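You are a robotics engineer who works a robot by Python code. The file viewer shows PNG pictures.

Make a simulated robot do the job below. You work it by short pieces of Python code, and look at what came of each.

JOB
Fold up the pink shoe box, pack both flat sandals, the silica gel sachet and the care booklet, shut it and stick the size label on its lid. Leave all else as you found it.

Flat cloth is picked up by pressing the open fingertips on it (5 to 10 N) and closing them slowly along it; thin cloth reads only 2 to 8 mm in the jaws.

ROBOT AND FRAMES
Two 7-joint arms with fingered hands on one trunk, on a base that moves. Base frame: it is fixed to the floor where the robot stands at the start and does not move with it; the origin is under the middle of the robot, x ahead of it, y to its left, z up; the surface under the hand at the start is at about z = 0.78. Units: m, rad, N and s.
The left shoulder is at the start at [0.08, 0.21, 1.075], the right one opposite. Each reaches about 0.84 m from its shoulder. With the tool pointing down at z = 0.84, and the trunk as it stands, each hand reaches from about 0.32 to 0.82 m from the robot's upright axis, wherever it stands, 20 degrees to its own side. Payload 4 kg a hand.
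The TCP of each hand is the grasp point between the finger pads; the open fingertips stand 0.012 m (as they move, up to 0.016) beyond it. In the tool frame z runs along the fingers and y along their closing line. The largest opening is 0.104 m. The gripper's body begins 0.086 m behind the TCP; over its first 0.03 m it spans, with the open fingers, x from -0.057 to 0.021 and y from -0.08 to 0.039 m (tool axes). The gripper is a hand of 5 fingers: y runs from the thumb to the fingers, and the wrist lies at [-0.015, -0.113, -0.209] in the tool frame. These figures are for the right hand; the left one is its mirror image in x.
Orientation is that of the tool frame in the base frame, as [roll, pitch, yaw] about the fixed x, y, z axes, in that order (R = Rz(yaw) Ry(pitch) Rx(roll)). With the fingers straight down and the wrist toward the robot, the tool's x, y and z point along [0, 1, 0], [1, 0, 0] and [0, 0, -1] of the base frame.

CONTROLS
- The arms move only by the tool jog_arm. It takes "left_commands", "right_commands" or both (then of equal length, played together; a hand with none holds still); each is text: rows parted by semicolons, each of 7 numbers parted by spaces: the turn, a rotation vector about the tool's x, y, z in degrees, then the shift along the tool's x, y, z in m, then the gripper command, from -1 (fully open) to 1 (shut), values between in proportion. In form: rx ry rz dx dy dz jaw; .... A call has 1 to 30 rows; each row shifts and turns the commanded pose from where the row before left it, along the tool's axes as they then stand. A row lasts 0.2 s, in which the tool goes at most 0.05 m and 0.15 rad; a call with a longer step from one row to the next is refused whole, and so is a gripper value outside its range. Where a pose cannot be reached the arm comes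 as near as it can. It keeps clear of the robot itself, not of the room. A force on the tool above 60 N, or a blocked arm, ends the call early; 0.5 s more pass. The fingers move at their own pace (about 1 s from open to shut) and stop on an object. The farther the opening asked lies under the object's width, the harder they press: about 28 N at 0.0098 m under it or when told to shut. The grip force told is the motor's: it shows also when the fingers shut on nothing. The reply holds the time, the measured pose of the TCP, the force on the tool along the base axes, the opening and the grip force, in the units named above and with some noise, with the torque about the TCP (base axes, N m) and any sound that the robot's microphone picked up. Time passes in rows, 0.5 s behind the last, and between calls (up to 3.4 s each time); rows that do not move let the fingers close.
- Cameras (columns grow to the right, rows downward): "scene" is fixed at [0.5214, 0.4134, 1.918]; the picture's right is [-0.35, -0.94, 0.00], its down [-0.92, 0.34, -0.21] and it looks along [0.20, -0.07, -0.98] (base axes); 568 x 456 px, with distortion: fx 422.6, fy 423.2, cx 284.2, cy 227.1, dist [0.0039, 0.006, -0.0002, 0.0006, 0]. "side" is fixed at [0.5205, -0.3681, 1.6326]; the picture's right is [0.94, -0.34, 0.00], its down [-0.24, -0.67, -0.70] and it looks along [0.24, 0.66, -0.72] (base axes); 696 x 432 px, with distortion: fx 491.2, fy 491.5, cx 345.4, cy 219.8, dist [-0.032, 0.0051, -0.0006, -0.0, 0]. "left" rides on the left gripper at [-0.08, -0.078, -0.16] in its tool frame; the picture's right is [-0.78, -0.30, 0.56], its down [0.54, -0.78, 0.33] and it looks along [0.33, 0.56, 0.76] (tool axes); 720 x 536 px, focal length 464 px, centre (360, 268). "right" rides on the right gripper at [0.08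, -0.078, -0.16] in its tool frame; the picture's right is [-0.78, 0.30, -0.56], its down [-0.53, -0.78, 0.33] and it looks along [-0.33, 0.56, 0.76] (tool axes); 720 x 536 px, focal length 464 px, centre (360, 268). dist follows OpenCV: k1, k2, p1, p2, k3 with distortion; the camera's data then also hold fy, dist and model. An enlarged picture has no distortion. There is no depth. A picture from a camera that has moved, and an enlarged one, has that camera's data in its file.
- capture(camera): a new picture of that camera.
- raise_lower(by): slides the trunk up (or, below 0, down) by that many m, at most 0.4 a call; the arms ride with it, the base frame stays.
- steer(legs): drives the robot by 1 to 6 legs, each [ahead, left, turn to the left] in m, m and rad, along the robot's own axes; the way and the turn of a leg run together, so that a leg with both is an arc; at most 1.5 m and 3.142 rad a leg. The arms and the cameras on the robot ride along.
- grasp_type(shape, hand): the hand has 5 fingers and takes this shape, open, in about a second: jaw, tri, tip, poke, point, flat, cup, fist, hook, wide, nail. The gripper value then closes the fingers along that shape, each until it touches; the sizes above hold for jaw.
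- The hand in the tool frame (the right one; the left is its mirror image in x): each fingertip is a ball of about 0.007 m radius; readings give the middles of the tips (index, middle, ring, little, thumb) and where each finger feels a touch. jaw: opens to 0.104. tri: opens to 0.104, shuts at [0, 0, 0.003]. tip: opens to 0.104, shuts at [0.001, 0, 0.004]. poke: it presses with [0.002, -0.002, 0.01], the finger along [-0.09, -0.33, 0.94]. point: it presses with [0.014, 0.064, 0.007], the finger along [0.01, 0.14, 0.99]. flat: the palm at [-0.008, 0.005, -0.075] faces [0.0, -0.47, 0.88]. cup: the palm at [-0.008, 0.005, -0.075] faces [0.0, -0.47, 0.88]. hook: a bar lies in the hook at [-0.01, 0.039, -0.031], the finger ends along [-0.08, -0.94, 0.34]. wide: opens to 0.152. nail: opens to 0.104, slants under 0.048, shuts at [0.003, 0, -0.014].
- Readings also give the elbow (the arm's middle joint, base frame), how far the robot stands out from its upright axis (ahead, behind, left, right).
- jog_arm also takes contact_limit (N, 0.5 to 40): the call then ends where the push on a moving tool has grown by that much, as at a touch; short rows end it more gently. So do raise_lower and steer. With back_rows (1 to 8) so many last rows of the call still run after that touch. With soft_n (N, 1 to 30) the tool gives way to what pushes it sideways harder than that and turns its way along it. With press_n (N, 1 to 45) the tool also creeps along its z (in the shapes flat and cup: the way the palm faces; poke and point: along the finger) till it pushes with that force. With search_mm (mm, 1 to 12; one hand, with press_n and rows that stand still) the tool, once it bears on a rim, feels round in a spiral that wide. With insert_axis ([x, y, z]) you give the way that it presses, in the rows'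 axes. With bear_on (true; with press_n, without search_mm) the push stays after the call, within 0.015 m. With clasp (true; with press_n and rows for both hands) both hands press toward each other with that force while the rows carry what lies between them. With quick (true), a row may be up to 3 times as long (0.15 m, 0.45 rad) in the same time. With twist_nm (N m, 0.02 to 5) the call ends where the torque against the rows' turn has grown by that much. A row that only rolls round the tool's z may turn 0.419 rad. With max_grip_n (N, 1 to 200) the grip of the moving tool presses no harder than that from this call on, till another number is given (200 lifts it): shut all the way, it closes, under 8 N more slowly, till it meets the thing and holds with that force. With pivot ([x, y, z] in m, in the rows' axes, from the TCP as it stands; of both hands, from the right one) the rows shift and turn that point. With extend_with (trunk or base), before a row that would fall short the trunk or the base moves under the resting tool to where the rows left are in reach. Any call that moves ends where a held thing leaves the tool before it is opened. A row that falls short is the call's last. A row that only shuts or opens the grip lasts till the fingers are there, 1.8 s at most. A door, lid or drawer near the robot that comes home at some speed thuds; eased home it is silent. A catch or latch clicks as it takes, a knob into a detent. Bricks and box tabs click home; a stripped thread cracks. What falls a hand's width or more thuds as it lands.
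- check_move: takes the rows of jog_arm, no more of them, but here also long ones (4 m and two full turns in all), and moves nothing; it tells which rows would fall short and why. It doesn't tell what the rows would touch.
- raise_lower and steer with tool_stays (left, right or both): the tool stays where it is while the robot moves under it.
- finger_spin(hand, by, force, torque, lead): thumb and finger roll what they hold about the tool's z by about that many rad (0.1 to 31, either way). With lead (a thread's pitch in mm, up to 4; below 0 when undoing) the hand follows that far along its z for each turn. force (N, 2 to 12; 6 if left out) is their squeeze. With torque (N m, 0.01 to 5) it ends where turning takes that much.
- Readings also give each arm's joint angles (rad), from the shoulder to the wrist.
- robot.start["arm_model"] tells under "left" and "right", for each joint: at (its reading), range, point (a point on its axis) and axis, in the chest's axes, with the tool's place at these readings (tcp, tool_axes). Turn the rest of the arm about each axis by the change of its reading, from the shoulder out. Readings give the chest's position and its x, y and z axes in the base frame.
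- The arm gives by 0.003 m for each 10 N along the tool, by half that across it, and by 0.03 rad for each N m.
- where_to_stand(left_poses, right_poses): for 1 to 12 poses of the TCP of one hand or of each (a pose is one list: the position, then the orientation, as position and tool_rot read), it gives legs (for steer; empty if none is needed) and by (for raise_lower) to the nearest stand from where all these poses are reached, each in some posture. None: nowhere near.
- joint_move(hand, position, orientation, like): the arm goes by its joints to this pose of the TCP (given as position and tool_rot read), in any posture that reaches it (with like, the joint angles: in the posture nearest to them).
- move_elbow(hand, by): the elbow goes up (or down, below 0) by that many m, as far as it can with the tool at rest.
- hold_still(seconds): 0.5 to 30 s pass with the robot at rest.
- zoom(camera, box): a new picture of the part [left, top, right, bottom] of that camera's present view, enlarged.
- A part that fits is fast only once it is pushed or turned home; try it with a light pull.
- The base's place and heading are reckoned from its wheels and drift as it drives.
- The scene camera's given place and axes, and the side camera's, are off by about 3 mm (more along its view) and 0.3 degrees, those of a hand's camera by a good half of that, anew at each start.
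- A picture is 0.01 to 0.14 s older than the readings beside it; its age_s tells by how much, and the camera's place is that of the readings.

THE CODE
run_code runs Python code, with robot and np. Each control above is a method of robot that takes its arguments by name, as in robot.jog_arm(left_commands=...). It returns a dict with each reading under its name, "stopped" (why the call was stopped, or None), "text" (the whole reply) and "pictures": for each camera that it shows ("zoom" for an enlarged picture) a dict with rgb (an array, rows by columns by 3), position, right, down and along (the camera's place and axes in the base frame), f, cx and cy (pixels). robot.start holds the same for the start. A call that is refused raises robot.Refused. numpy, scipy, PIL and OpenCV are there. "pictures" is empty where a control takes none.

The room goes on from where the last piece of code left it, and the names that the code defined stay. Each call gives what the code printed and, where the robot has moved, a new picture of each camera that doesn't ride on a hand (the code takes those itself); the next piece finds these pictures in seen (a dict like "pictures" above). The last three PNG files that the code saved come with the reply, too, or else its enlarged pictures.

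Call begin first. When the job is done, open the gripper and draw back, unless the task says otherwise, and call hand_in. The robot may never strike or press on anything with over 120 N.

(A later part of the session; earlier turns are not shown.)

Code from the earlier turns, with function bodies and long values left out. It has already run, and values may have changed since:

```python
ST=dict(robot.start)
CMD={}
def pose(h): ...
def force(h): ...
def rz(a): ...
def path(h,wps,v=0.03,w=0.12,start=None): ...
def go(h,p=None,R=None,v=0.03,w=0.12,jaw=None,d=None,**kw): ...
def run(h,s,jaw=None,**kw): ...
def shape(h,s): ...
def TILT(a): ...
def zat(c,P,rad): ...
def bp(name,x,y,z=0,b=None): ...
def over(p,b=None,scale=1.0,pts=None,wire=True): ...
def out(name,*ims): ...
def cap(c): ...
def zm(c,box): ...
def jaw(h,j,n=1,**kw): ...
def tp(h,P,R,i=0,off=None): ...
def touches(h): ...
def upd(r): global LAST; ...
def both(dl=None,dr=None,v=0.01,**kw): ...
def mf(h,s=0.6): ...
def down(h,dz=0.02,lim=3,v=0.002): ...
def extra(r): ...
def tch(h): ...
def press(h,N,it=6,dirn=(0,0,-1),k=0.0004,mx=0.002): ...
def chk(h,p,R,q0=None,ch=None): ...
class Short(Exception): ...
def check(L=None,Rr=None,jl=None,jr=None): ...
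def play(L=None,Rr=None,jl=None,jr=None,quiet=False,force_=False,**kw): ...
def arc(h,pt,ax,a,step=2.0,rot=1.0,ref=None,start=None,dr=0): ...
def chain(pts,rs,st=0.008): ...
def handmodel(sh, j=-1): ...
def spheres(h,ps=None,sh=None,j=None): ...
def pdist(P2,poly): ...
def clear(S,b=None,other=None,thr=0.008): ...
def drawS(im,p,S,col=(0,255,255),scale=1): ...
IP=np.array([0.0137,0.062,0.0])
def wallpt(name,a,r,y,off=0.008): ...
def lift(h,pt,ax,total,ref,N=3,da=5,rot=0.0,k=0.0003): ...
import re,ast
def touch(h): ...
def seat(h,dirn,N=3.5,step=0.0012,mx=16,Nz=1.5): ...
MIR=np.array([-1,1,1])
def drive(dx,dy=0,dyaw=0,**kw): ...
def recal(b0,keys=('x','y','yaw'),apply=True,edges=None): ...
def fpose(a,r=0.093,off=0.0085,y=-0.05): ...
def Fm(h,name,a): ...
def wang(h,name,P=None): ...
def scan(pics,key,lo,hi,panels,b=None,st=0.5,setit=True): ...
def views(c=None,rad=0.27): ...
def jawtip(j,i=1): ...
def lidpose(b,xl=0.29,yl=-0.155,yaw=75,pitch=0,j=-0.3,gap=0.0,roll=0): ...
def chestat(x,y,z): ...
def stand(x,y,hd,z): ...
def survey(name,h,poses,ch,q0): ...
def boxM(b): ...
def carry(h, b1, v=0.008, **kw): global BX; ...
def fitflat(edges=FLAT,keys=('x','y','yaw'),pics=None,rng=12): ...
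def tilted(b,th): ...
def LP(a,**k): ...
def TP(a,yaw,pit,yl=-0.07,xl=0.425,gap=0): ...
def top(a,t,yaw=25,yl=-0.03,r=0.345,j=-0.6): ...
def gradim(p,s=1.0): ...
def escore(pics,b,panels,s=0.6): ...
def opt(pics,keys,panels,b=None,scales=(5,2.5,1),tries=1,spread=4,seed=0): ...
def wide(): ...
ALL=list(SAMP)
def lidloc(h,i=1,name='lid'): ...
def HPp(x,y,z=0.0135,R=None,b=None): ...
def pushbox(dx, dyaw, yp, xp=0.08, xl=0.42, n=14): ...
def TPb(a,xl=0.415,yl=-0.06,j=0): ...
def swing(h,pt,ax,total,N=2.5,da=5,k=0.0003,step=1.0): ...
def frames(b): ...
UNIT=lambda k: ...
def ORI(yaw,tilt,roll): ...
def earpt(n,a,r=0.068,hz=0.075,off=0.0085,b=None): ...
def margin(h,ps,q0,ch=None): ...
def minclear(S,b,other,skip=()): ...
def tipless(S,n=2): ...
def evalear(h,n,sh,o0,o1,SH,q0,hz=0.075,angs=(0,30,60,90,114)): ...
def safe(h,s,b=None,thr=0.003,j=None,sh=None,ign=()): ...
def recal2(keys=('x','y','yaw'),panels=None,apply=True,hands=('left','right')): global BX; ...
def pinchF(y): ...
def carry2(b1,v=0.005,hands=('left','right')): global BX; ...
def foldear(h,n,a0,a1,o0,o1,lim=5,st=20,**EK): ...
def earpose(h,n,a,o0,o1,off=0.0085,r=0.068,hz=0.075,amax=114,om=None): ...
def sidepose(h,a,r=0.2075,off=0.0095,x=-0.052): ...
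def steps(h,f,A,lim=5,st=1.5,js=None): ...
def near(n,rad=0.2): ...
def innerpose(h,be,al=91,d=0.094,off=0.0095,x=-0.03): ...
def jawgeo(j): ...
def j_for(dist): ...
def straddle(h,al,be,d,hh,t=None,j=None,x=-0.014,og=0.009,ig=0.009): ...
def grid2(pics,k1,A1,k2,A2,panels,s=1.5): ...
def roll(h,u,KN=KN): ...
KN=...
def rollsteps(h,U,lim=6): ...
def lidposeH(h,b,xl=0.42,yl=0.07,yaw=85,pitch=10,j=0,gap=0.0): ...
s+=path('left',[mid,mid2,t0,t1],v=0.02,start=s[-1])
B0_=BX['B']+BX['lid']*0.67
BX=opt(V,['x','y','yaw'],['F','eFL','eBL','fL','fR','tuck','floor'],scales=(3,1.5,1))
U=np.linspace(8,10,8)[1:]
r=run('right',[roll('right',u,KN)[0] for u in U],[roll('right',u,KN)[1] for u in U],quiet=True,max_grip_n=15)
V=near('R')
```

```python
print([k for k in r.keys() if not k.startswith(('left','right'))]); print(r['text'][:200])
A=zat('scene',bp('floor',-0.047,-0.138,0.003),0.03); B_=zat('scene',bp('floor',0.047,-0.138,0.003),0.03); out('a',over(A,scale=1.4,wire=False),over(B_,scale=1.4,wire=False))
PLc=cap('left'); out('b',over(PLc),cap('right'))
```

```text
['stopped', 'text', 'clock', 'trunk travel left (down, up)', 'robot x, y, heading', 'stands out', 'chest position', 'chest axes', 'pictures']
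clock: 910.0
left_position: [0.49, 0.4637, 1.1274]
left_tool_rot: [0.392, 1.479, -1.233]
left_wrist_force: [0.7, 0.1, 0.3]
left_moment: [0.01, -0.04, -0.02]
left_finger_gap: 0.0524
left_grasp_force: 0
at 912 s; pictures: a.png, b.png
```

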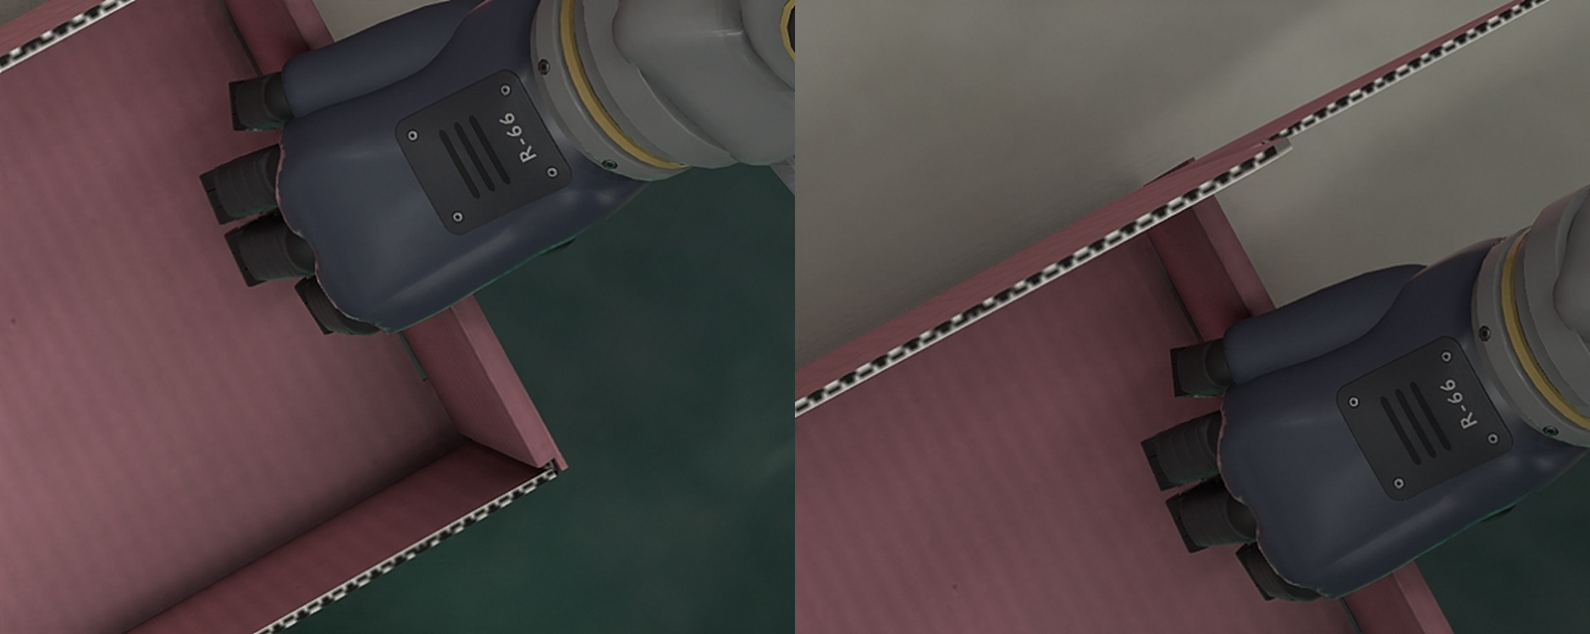

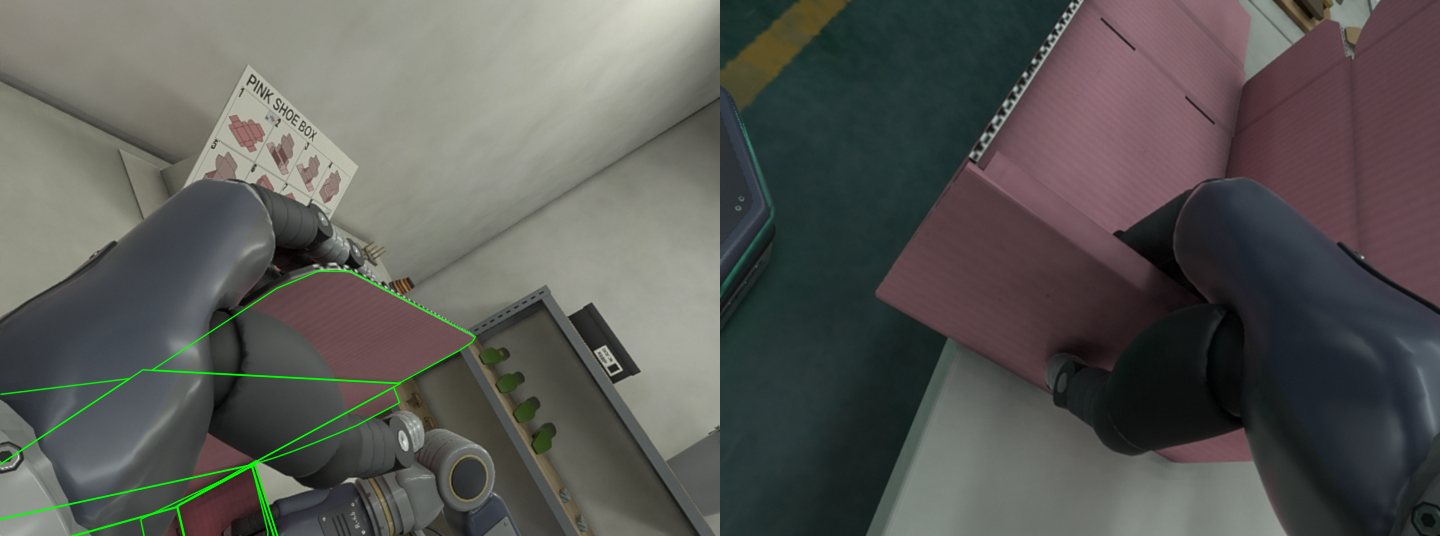

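```python
jaw('right',0.45,n=3); print(mf(None),tch('right'),ST['right_grasp_force'],ST['right_finger_gap'])
A=zat('scene',bp('floor',-0.047,-0.138,0.003),0.03); out('a',over(A,scale=1.4,wire=False),cap('right'))
```

```text
{'left': array([0.02, 0.29, 0.09]), 'right': array([-0.  ,  0.8 ,  0.47])} right_touch: [[0.0068, 0.0151, 0.0062], [-0.0123, 0.0155, 0.0064], -, -, -] 0.0 0.0279
at 915 s; pictures: scene, side, a.png
```

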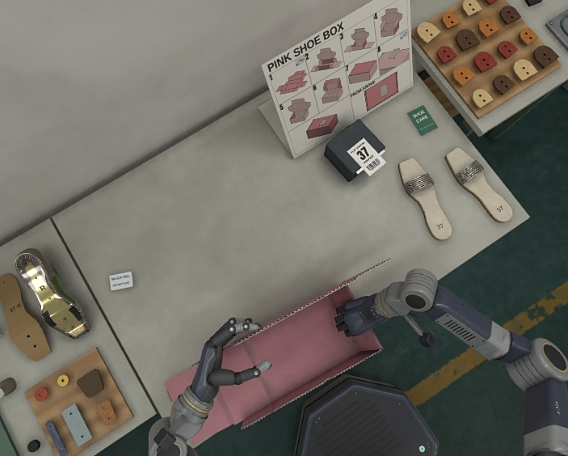

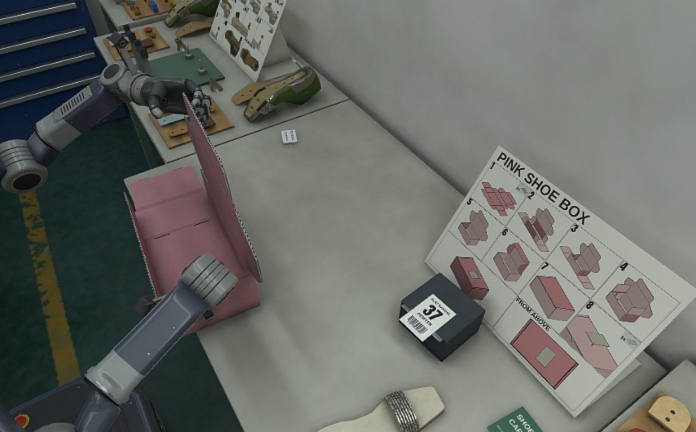

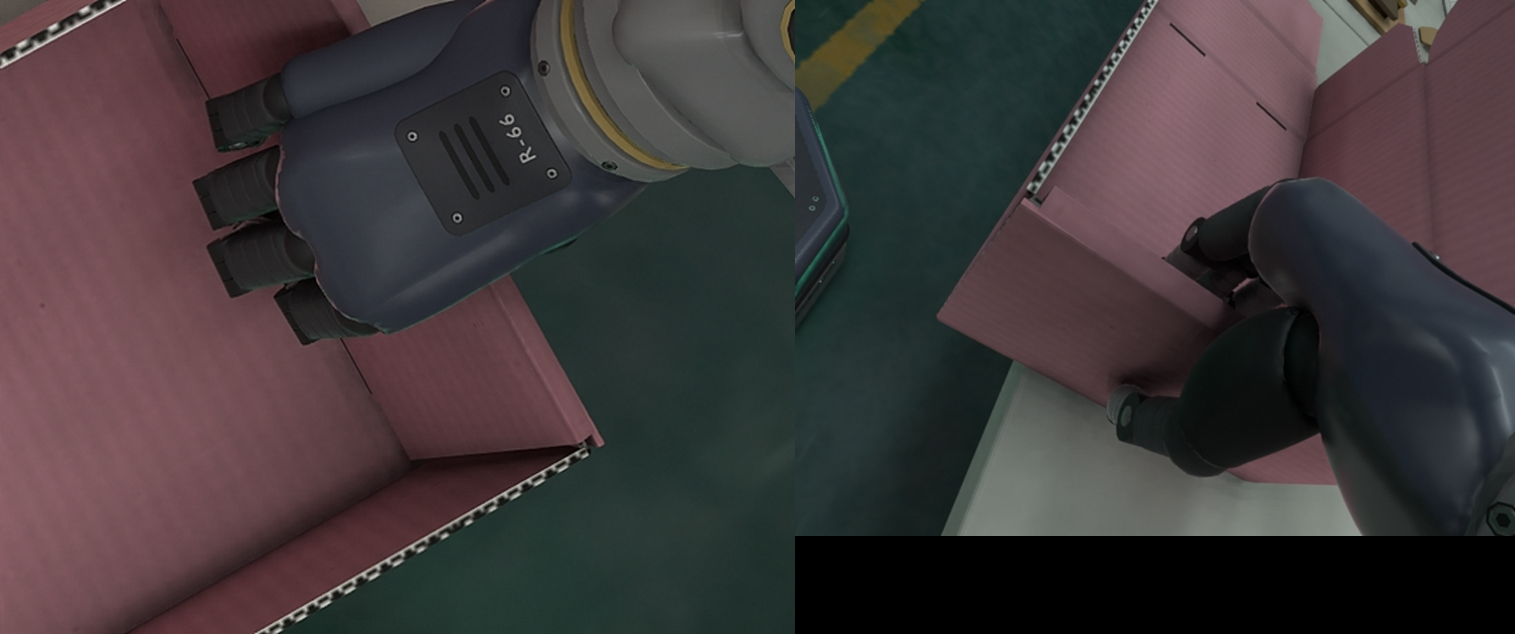

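```python
def sounds(r):
    L=[l for l in r['text'].split('\n') if re.search(r'sound|heard|click|thud|crack',l)]
    if L: print('  SOUND',L)
def upd(r):
    global LAST
    LAST=r; sounds(r)
    for k,v in r.items():
        if k!='pictures': ST[k]=v
    return r
jaw('right',1.0,n=3,max_grip_n=12); print(mf(None),tch('right'),ST['right_grasp_force'],ST['right_finger_gap'])
V=near('R'); BX=opt(V,['x','y','yaw','B'],['F','eFL','eBL','fL','fR','tuck','floor'],scales=(3,1.5,1)); BX['iR']=180
print(np.linalg.inv(frames(BX)['floor'])@np.r_[pose('right')[0],1])
C=zat('right',bp('floor',-0.085,-0.143,0.105),0.018); A=zat('side',bp('floor',0.0,-0.145,0.105),0.06)
out('a',C,A)
```

```text
{'left': array([-0.12, -0.23,  0.13]), 'right': array([-0.06,  0.61,  0.17])} right_touch: [[0.0061, 0.0066, 0.0026], [-0.0106, 0.0072, 0.0037], [-0.0269, 0.0071, -0.0002], -, [0.0001, -0.0028, 0.001]] 12.0 0.0147
opt {'x': -0.1662, 'y': -0.0003, 'yaw': -5.5, 'B': 90.2} [np.float64(3.68)]
[-0.0126 -0.1449  0.0458  1.    ]
at 917 s; pictures: scene, side, a.png
```

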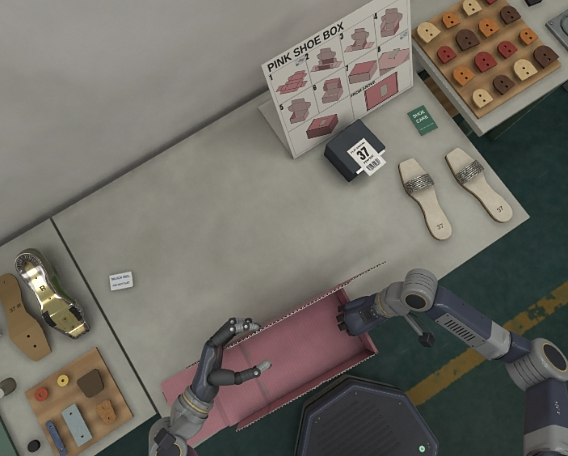

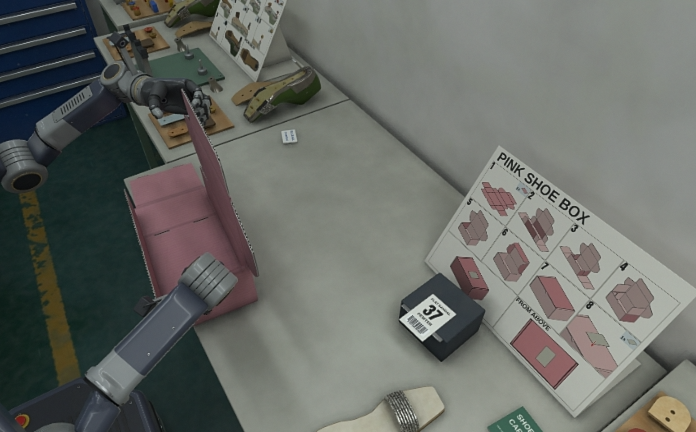

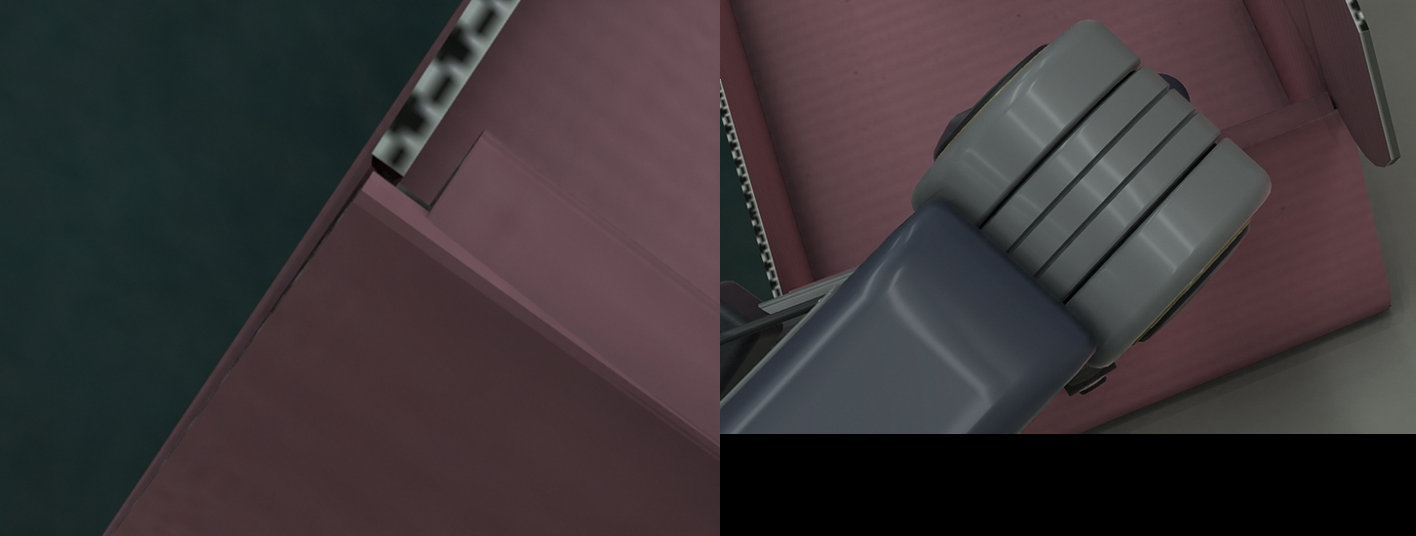

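```python
for i in range(18):
    r=go('right',d=[0,0,-0.001],quiet=True); F=force('right'); print(i,np.round(F,1),round(pose('right')[0][2],4),ST['right_finger_gap'])
    if F[2]>24 or re.search('click',r['text']): break
print(mf('right'),tch('right'))
C=zat('right',bp('floor',-0.085,-0.143,0.105),0.018); A=zat('scene',bp('floor',-0.047,-0.138,0.003),0.03); out('a',C,A)
```

```text
0 [ 0.6 -0.6 -0.5] 0.0469 0.0132
1 [-0.3 -1.  -0.1] 0.0454 0.0114
2 [-0.2 -1.2  0.1] 0.0451 0.0113
3 [ 0.7 -1.   0.8] 0.0449 0.0113
4 [-0.7 -2.3  5.6] 0.0454 0.0122
5 [-1.  -2.   5.5] 0.0452 0.0124
6 [-0.9 -2.   8.6] 0.0449 0.0126
7 [ 0.5 -1.3  7.6] 0.0438 0.0126
8 [0.5 0.7 7.7] 0.0434 0.0124
9 [ 0.1 -0.4  9.7] 0.0432 0.0123
10 [-0.9  0.1 11. ] 0.0416 0.0122
11 [-0.7 -0.4  9.4] 0.0404 0.0106
12 [-1.5 -1.   9.9] 0.04 0.0107
13 [-2.1 -1.8 10.1] 0.0399 0.0107
14 [-1.  -1.9 11.3] 0.0394 0.0107
15 [-0.6 -1.8 10.5] 0.0364 0.0107
16 [ 0.9 -0.7 10.6] 0.0362 0.0107
17 [ 0.9  0.4 11.2] 0.0354 0.0107
[ 1.19 -0.04 10.95] right_touch: [[0.0046, 0.0049, 0.0024], [-0.0114, 0.0052, 0.0011], [-0.0269, 0.0052, -0.0002], -, [0.0004, -0.0043, 0.0023]]
at 925 s; pictures: scene, side, a.png
```

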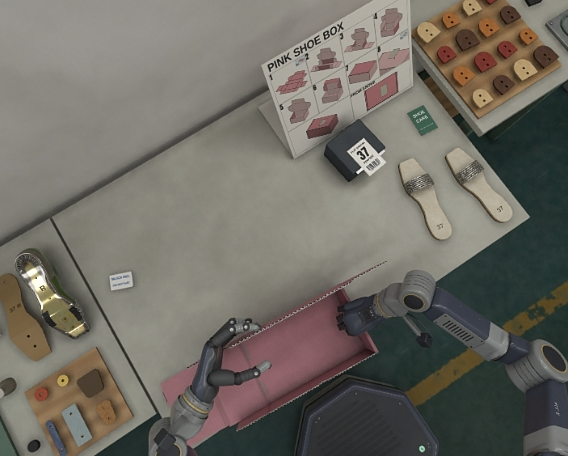

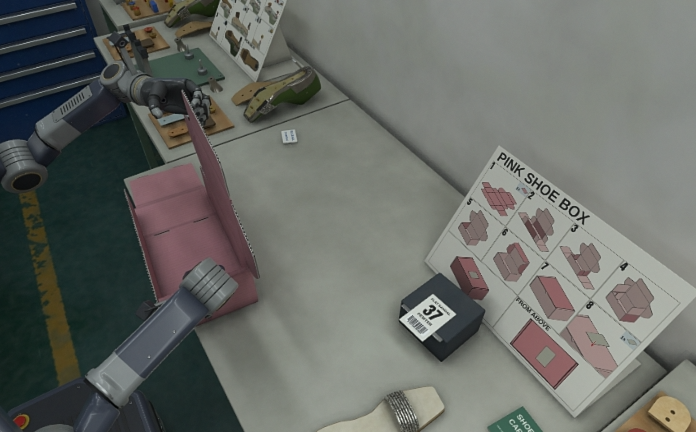

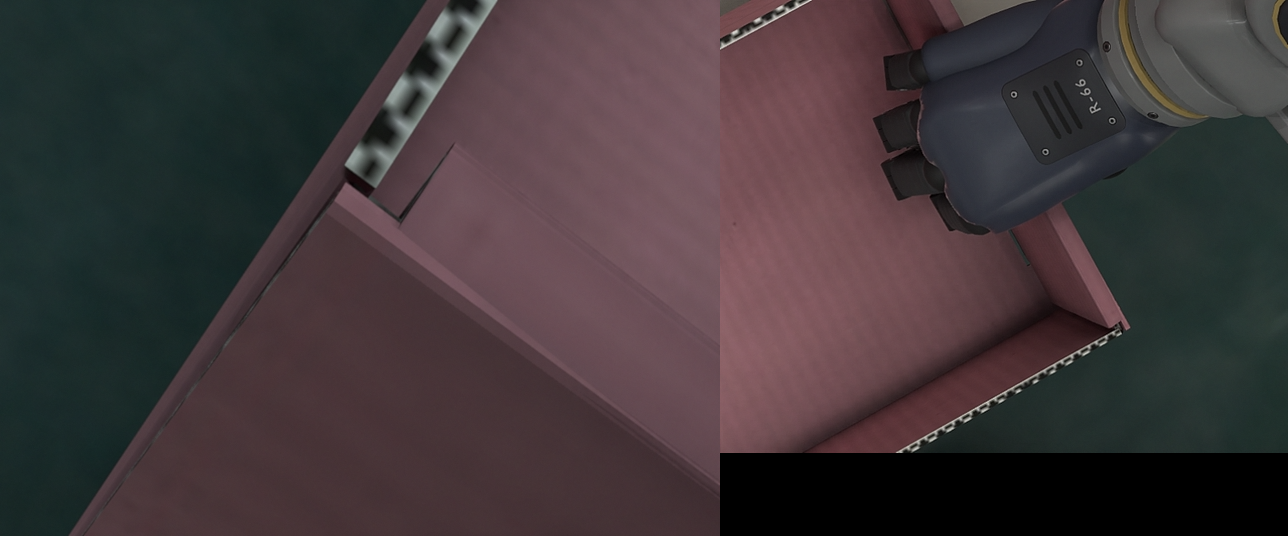

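```python
for i in range(16):
    r=go('right',d=[0,0,-0.001],quiet=True); F=force('right'); print(i,np.round(F,1),round(pose('right')[0][2],4),ST['right_finger_gap'])
    if F[2]>26 or re.search('click',r['text']): break
print(mf('right'),tch('right'))
C=zat('right',bp('floor',-0.085,-0.143,0.105),0.018); A=zat('scene',bp('floor',-0.047,-0.138,0.003),0.03); out('a',C,A)
```

```text
0 [ 0.1 -0.6 10.9] 0.0345 0.0107
1 [ 1.3 -0.2 12.3] 0.0342 0.0107
2 [ 0.5 -1.1 12.6] 0.0339 0.0107
3 [ 0.9 -2.  14. ] 0.0332 0.0107
4 [ 0.6 -2.1 15.9] 0.0328 0.0107
5 [-0.8 -1.9 17.7] 0.0319 0.0108
6 [-1.7 -2.  17.5] 0.0318 0.0108
7 [-1.3 -2.2 18.8] 0.0314 0.0108
8 [-1.7 -3.6 21.6] 0.031 0.0111
9 [-1.1 -2.8 22.6] 0.0309 0.0111
10 [-2.1 -3.6 24.4] 0.0307 0.0111
11 [-0.4 -2.1 24.7] 0.0305 0.0111
12 [ 0.3 -2.3 24.6] 0.0295 0.0111
  SOUND ['heard: click, click']
  >> heard: click, click
13 [-1.7 -3.  27.8] 0.0294 0.0112
[-1.85 -3.   27.72] right_touch: [[0.0061, 0.0053, 0.0016], [-0.0117, 0.0042, 0.0021], [-0.0271, 0.0048, 0.0001], -, [0.0003, -0.0051, 0.0026]]
at 933 s; pictures: scene, side, a.png
```

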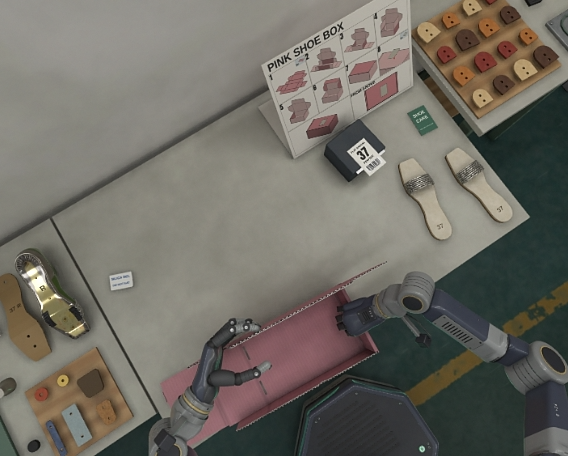

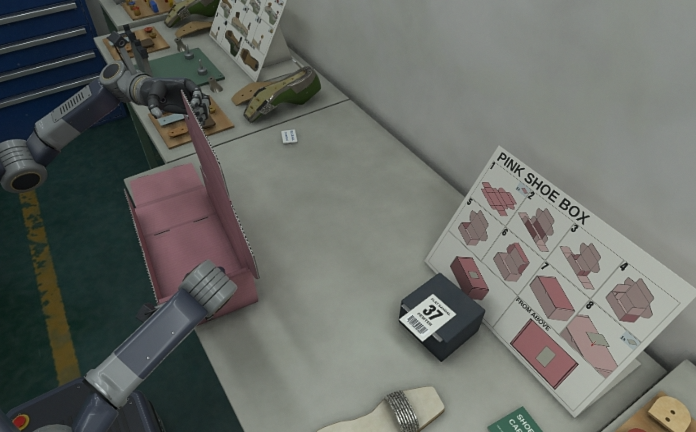

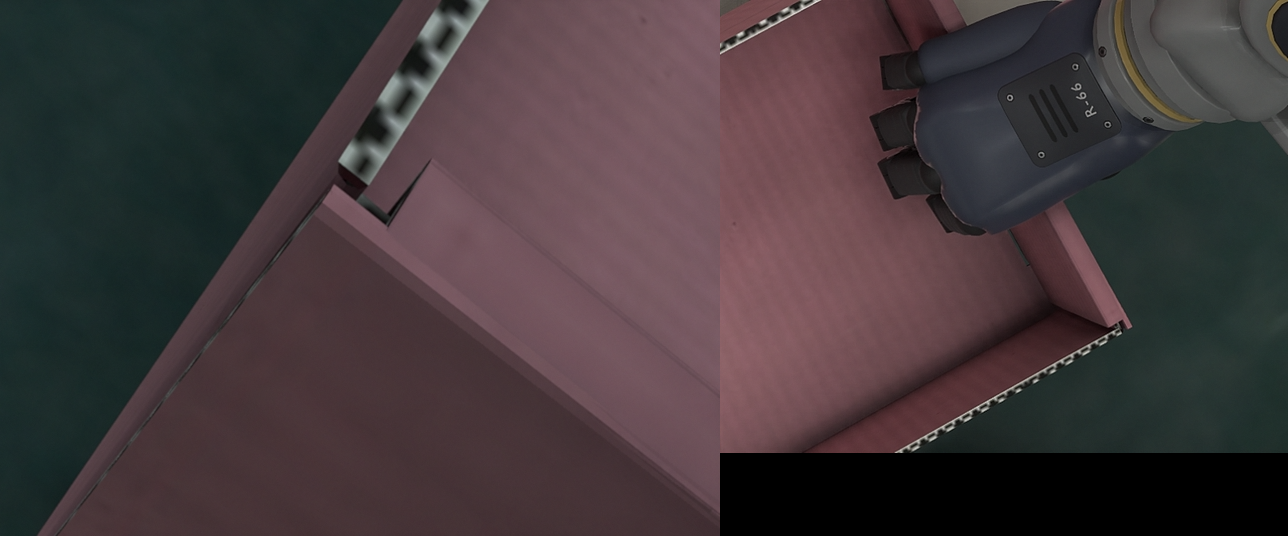

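```python
jaw('right',0.3,n=2); go('right',d=[0,0,0.012],v=0.002,quiet=True); print(mf('right'),tch('right'))
go('right',d=[0,0,0.12],v=0.02,quiet=True); go('right',d=[-0.03,-0.1,0.03],quiet=True)
go('left',d=[0.006,0,0],quiet=True); go('left',d=frames(BX)['floor'][:3,1]*0.17+[0,0,0.02],v=0.02,quiet=True)
V=wide(); BX=opt(V,['x','y','yaw','B','F','lid','sR'],ALL,scales=(3,1.5,1)); out('a',*[over(p) for p in V]); out('b',zat('scene',bp('floor',0,-0.138,0.03),0.1),cap('right'))
```

```text
[1.84 1.68 6.11] None
opt {'x': -0.1632, 'y': -0.0044, 'yaw': -5.6, 'B': 91.2, 'F': 91.0, 'lid': 1.8, 'sR': 91.9} [np.float64(6.98)]
at 945 s; pictures: scene, side, a.png, b.png
```

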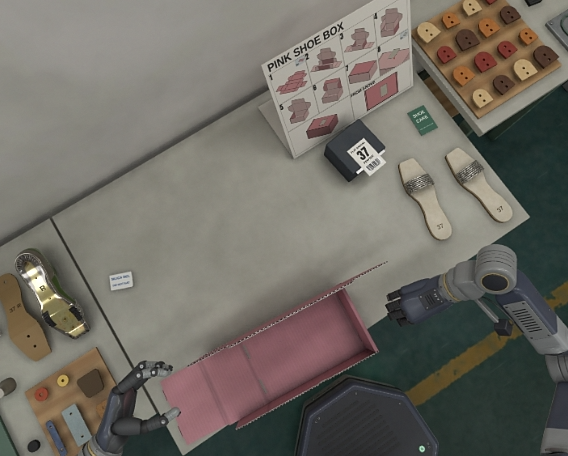

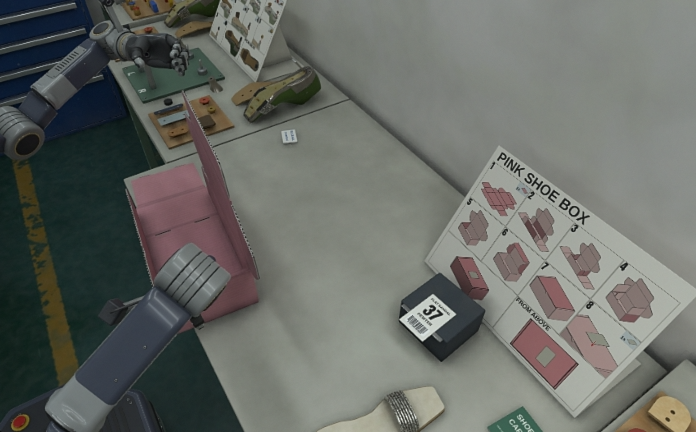

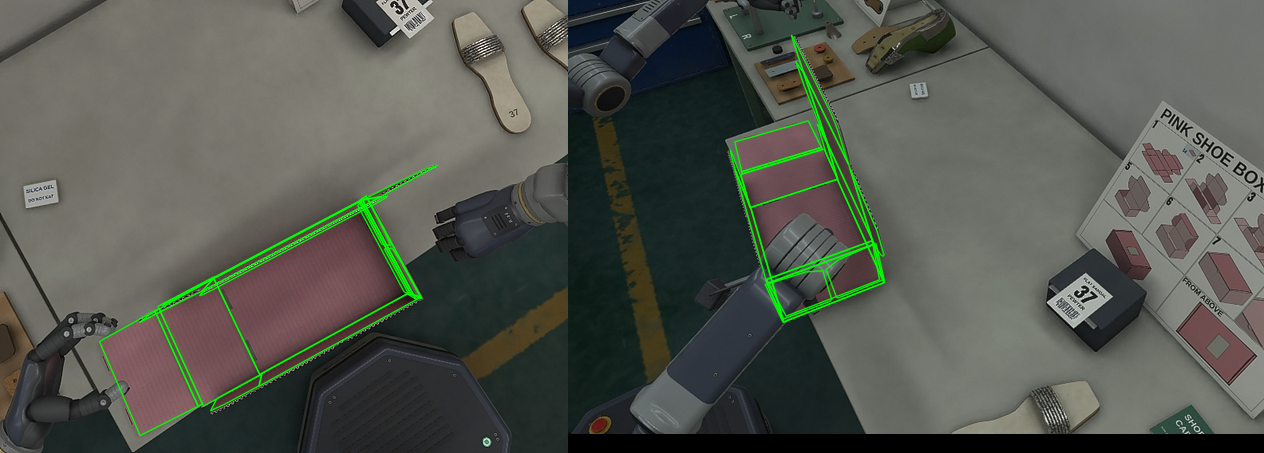

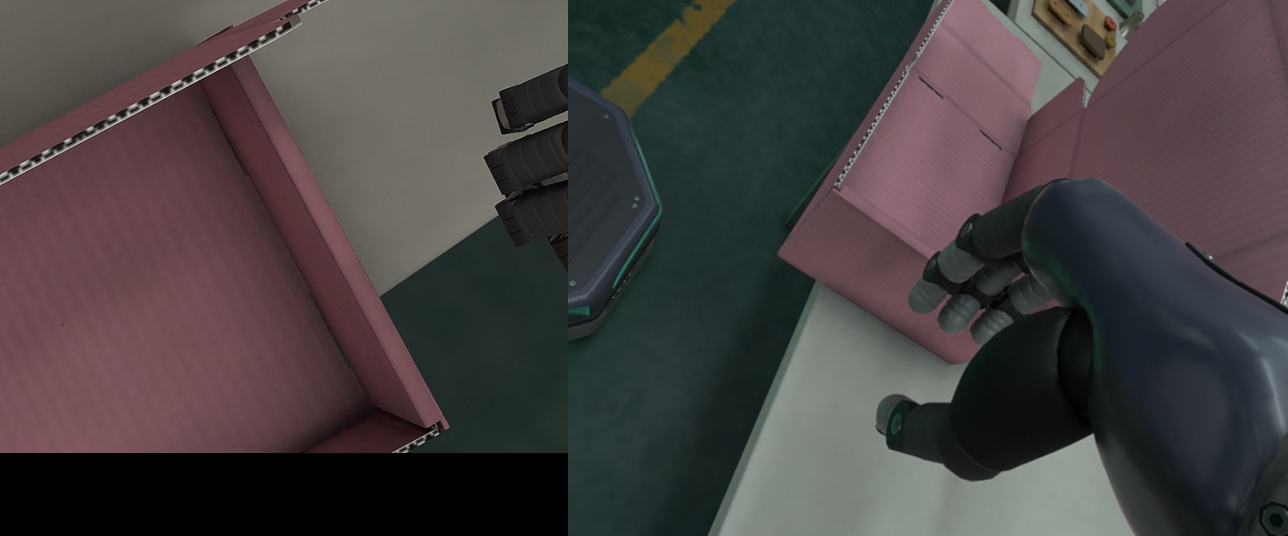

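```python
BX.update(sR=90,iR=180,eFR=90,eBR=90)
go('left',[-0.2,0.36,0.27],rz(-45)@TILT(20),quiet=True); shape('left','point')
Rd=rz(BX['yaw'])@TILT(0)
s=path('right',[(bp('floor',-0.03,-0.17,0.2),rz(40)@TILT(0)),(bp('floor',-0.005,-0.06,0.16),Rd),(bp('floor',-0.005,-0.06,0.02),Rd)],v=0.018); assert safe('right',s,j=-0.6,thr=0.005); run('right',s,-0.6,quiet=True)
print(clear(spheres('right'),BX,thr=0.03))
go('right',d=[0.055,0,0],v=0.003,quiet=True); print(mf('right')); go('right',d=[-0.016,0,0],quiet=True)
V=wide(); BX=opt(V,['x','y','yaw','B','lid'],ALL,b={**BX,'x':-0.13,'yaw':-1},tries=2); out('a',*[over(p) for p in V])
```

```text
{'palm/F': 30, 'palm/eBR': 27, 'palm/tR': 22, 'palm/iR': 22, 'index/floor': 9, 'index/table': 10, 'middle/floor': 8, 'middle/B': 24, 'middle/table': 9, 'ring/floor': 12, 'ring/table': 13, 'little/floor': 29, 'little/eBR': 26, 'little/sR': 29, 'little/tR': 21, 'little/iR': 20, 'thumb/floor': 9, 'thumb/F': 25, 'thumb/table': 11}
[-0.43 -0.16 -0.42]
opt {'x': -0.1382, 'y': -0.0103, 'yaw': 0.5, 'B': 91.6, 'lid': 0.4} [np.float64(7.01), np.float64(5.66)]
at 961 s; pictures: scene, side, a.png
```

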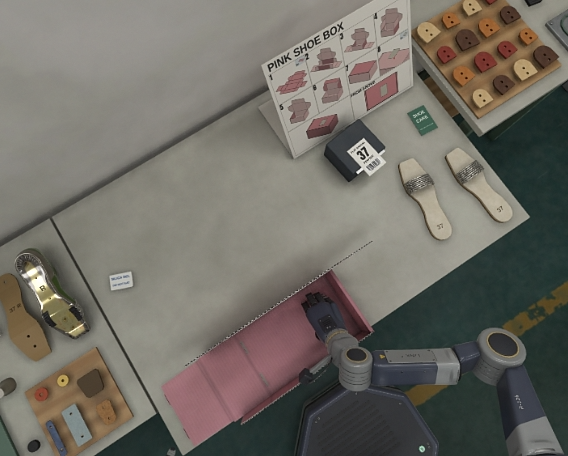

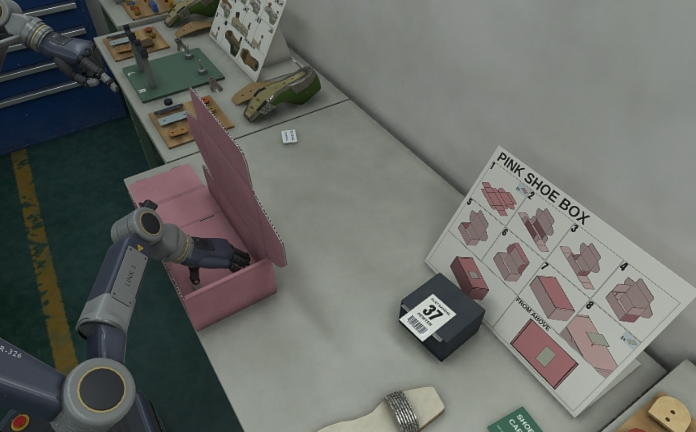

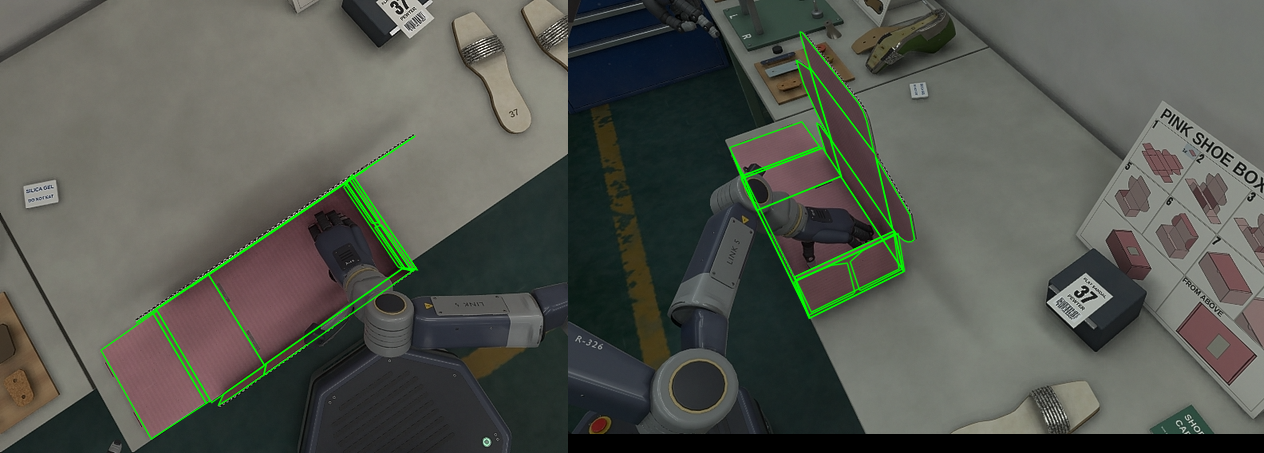

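```python
def earpose(h,n,a,o0,o1,off=0.0085,r=0.068,hz=0.075,amax=114,om=None):
    K=[o0,o1] if om is None else [o0,om,o1]; A=[0,amax] if om is None else [0,50,amax]
    o=[np.interp(a,A,[k[i] for k in K]) for i in range(3)]
    if h=='left': o=[-o[0],o[1],-o[2]]
    return tp(h,earpt(n,a,r,hz,off)[0],rz(BX['yaw'])@ORI(*o),off=IP*(MIR if h=='left' else 1))
holdR=(bp('floor',-0.02,0.072,0.0135),rz(BX['yaw'])@TILT(0))
s=path('right',[(bp('floor',-0.01,-0.03,0.03),holdR[1]),(holdR[0]+[0,0,0.012],None),(holdR[0]+[0,0,0.003],None)],v=0.012); assert safe('right',s,j=0,thr=0.003); run('right',s,0.0,quiet=True); press('right',15,it=12,k=0.0003)
o0,o1=(50,50,55),(85,50,50); EK=dict(r=0.07,hz=0.062)
pre=earpose('left','eFL',0,o0,o1,off=0.025,**EK)
s=path('left',[(pre[0]+[-0.01,0.06,0.1],pre[1]),pre],v=0.02); assert safe('left',s); run('left',s,quiet=True)
run('left',path('left',[earpose('left','eFL',0,o0,o1,**EK)],v=0.005),quiet=True)
ok=foldear('left','eFL',0,36,o0,o1,st=12,**EK)
V=near('L'); BX=opt(V,['x','y','yaw','eFL'],ALL,b={**BX,'eFL':33},scales=(4,2,1),tries=2); out('a',*[over(p) for p in V])
```

```text
right press 12.9 [-0.1262  0.0691  0.0103] right_touch: [[0.0099, 0.0334, 0.012], -, -, -, [0.0035, -0.0384, 0.0117]]
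12 [-0.92  0.26  0.22] left_touch: [[-0.0114, 0.0674, 0.0043], -, -, -, -]
24 [-1.4   0.43 -0.5 ] left_touch: [[-0.0184, 0.0685, 0.0056], -, -, -, -]
36 [-1.57  0.63  0.15] left_touch: [[-0.0196, 0.0679, 0.0049], -, -, -, -]
opt {'x': -0.1374, 'y': -0.0101, 'yaw': 0.6, 'eFL': 39.1} [np.float64(4.21), np.float64(4.21)]
at 977 s; pictures: scene, side, a.png
```

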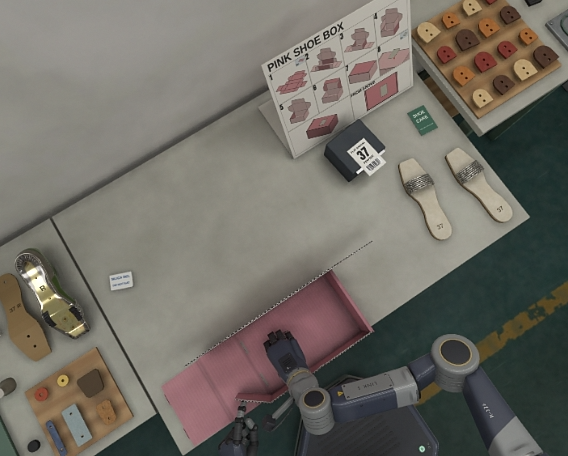

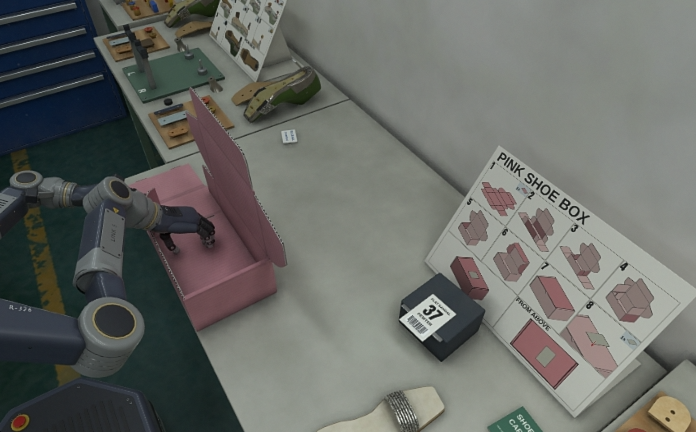

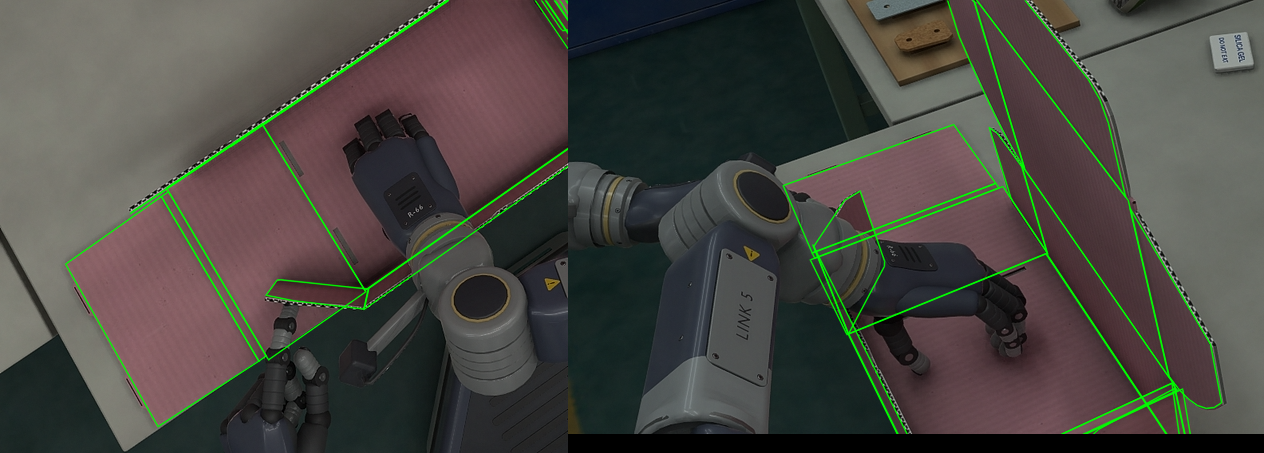

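```python
ok=foldear('left','eFL',36,112,o0,o1,st=19,**EK); assert ok
mf(None,3); run('left',[earpose('left','eFL',x,o0,o1,**EK) for x in np.linspace(112,60,14)[1:]],quiet=True); go('left',d=[0,0.05,0.02],v=0.015,quiet=True)
V=near('L'); BX=opt(V,['x','y','yaw','eFL'],ALL,b={**BX,'eFL':85},scales=(3,1.5,1),tries=2,spread=3); out('a',*[over(p) for p in V])
go('right',d=[0,0,0.012],v=0.003,quiet=True)
holdR=(bp('floor',0.015,0.072,0.0135),rz(BX['yaw'])@TILT(0)); go('right',holdR[0]+[0,0,0.004],v=0.008,quiet=True); press('right',15,it=12,k=0.0003)
o0,o1=(101,67,90),(90,36,12); EK=dict(r=0.07,hz=0.065,om=(97,54,62)); SH=spheres('right',holdR)
for a in range(0,115,14): print(a,clear(tipless(spheres('left',earpose('left','eBL',a,o0,o1,**EK)),3),{**BX,'eBL':a},SH,thr=0.008),end=' ')
pre=earpose('left','eBL',0,o0,o1,off=0.02,**EK); pre2=(pre[0]+[-0.003,0.04,0.012],pre[1])
s=path('left',[(CMD['left'][0]+[0.02,0.04,0.03],None),pre2,pre],v=0.015); print(safe('left',s,thr=0.005),check(L=s+[earpose('left','eBL',a,o0,o1,**EK) for a in range(0,115,10)]))
print({k:np.round(X[:,:3].max(0),3) for k,X in spheres('left',pre2).items() if k in('wrist','cam')},min((X[:,2]-X[:,3]).min() for k,X in spheres('left',pre2).items() if k in('wrist',)))
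```

```text
55 [-0.96  0.79  0.1 ] left_touch: [[-0.0185, 0.0687, 0.0054], -, -, -, -]
74 [-0.14  1.01 -0.26] left_touch: [[-0.0188, 0.0678, 0.0055], -, -, -, -]
93 [ 0.34  0.69 -0.08] left_touch: [[-0.0184, 0.0689, 0.0053], -, -, -, -]
112 [ 0.55  0.81 -0.27] left_touch: [[-0.018, 0.0684, 0.0049], -, -, -, -]
opt {'x': -0.1372, 'y': -0.0099, 'yaw': 0.6, 'eFL': 87.1} [np.float64(3.89), np.float64(3.77)]
right press 13.3 [-0.086   0.0695  0.0112] right_touch: [[0.0096, 0.0362, 0.0127], -, -, -, [0.0039, -0.0373, 0.0118]]
0 {'index/eBL': -2} 14 {'index/eBL': 2} 28 {'index/eBL': 6} 42 {} 56 {} 70 {} 84 {} 98 {} 112 {} CLOSE {'thumb/eBL': 4}
True True
{'wrist': array([-0.134,  0.534,  0.156]), 'cam': array([-0.155,  0.452,  0.214])} 0.0768562379789044
at 1000 s; pictures: scene, side, a.png
```

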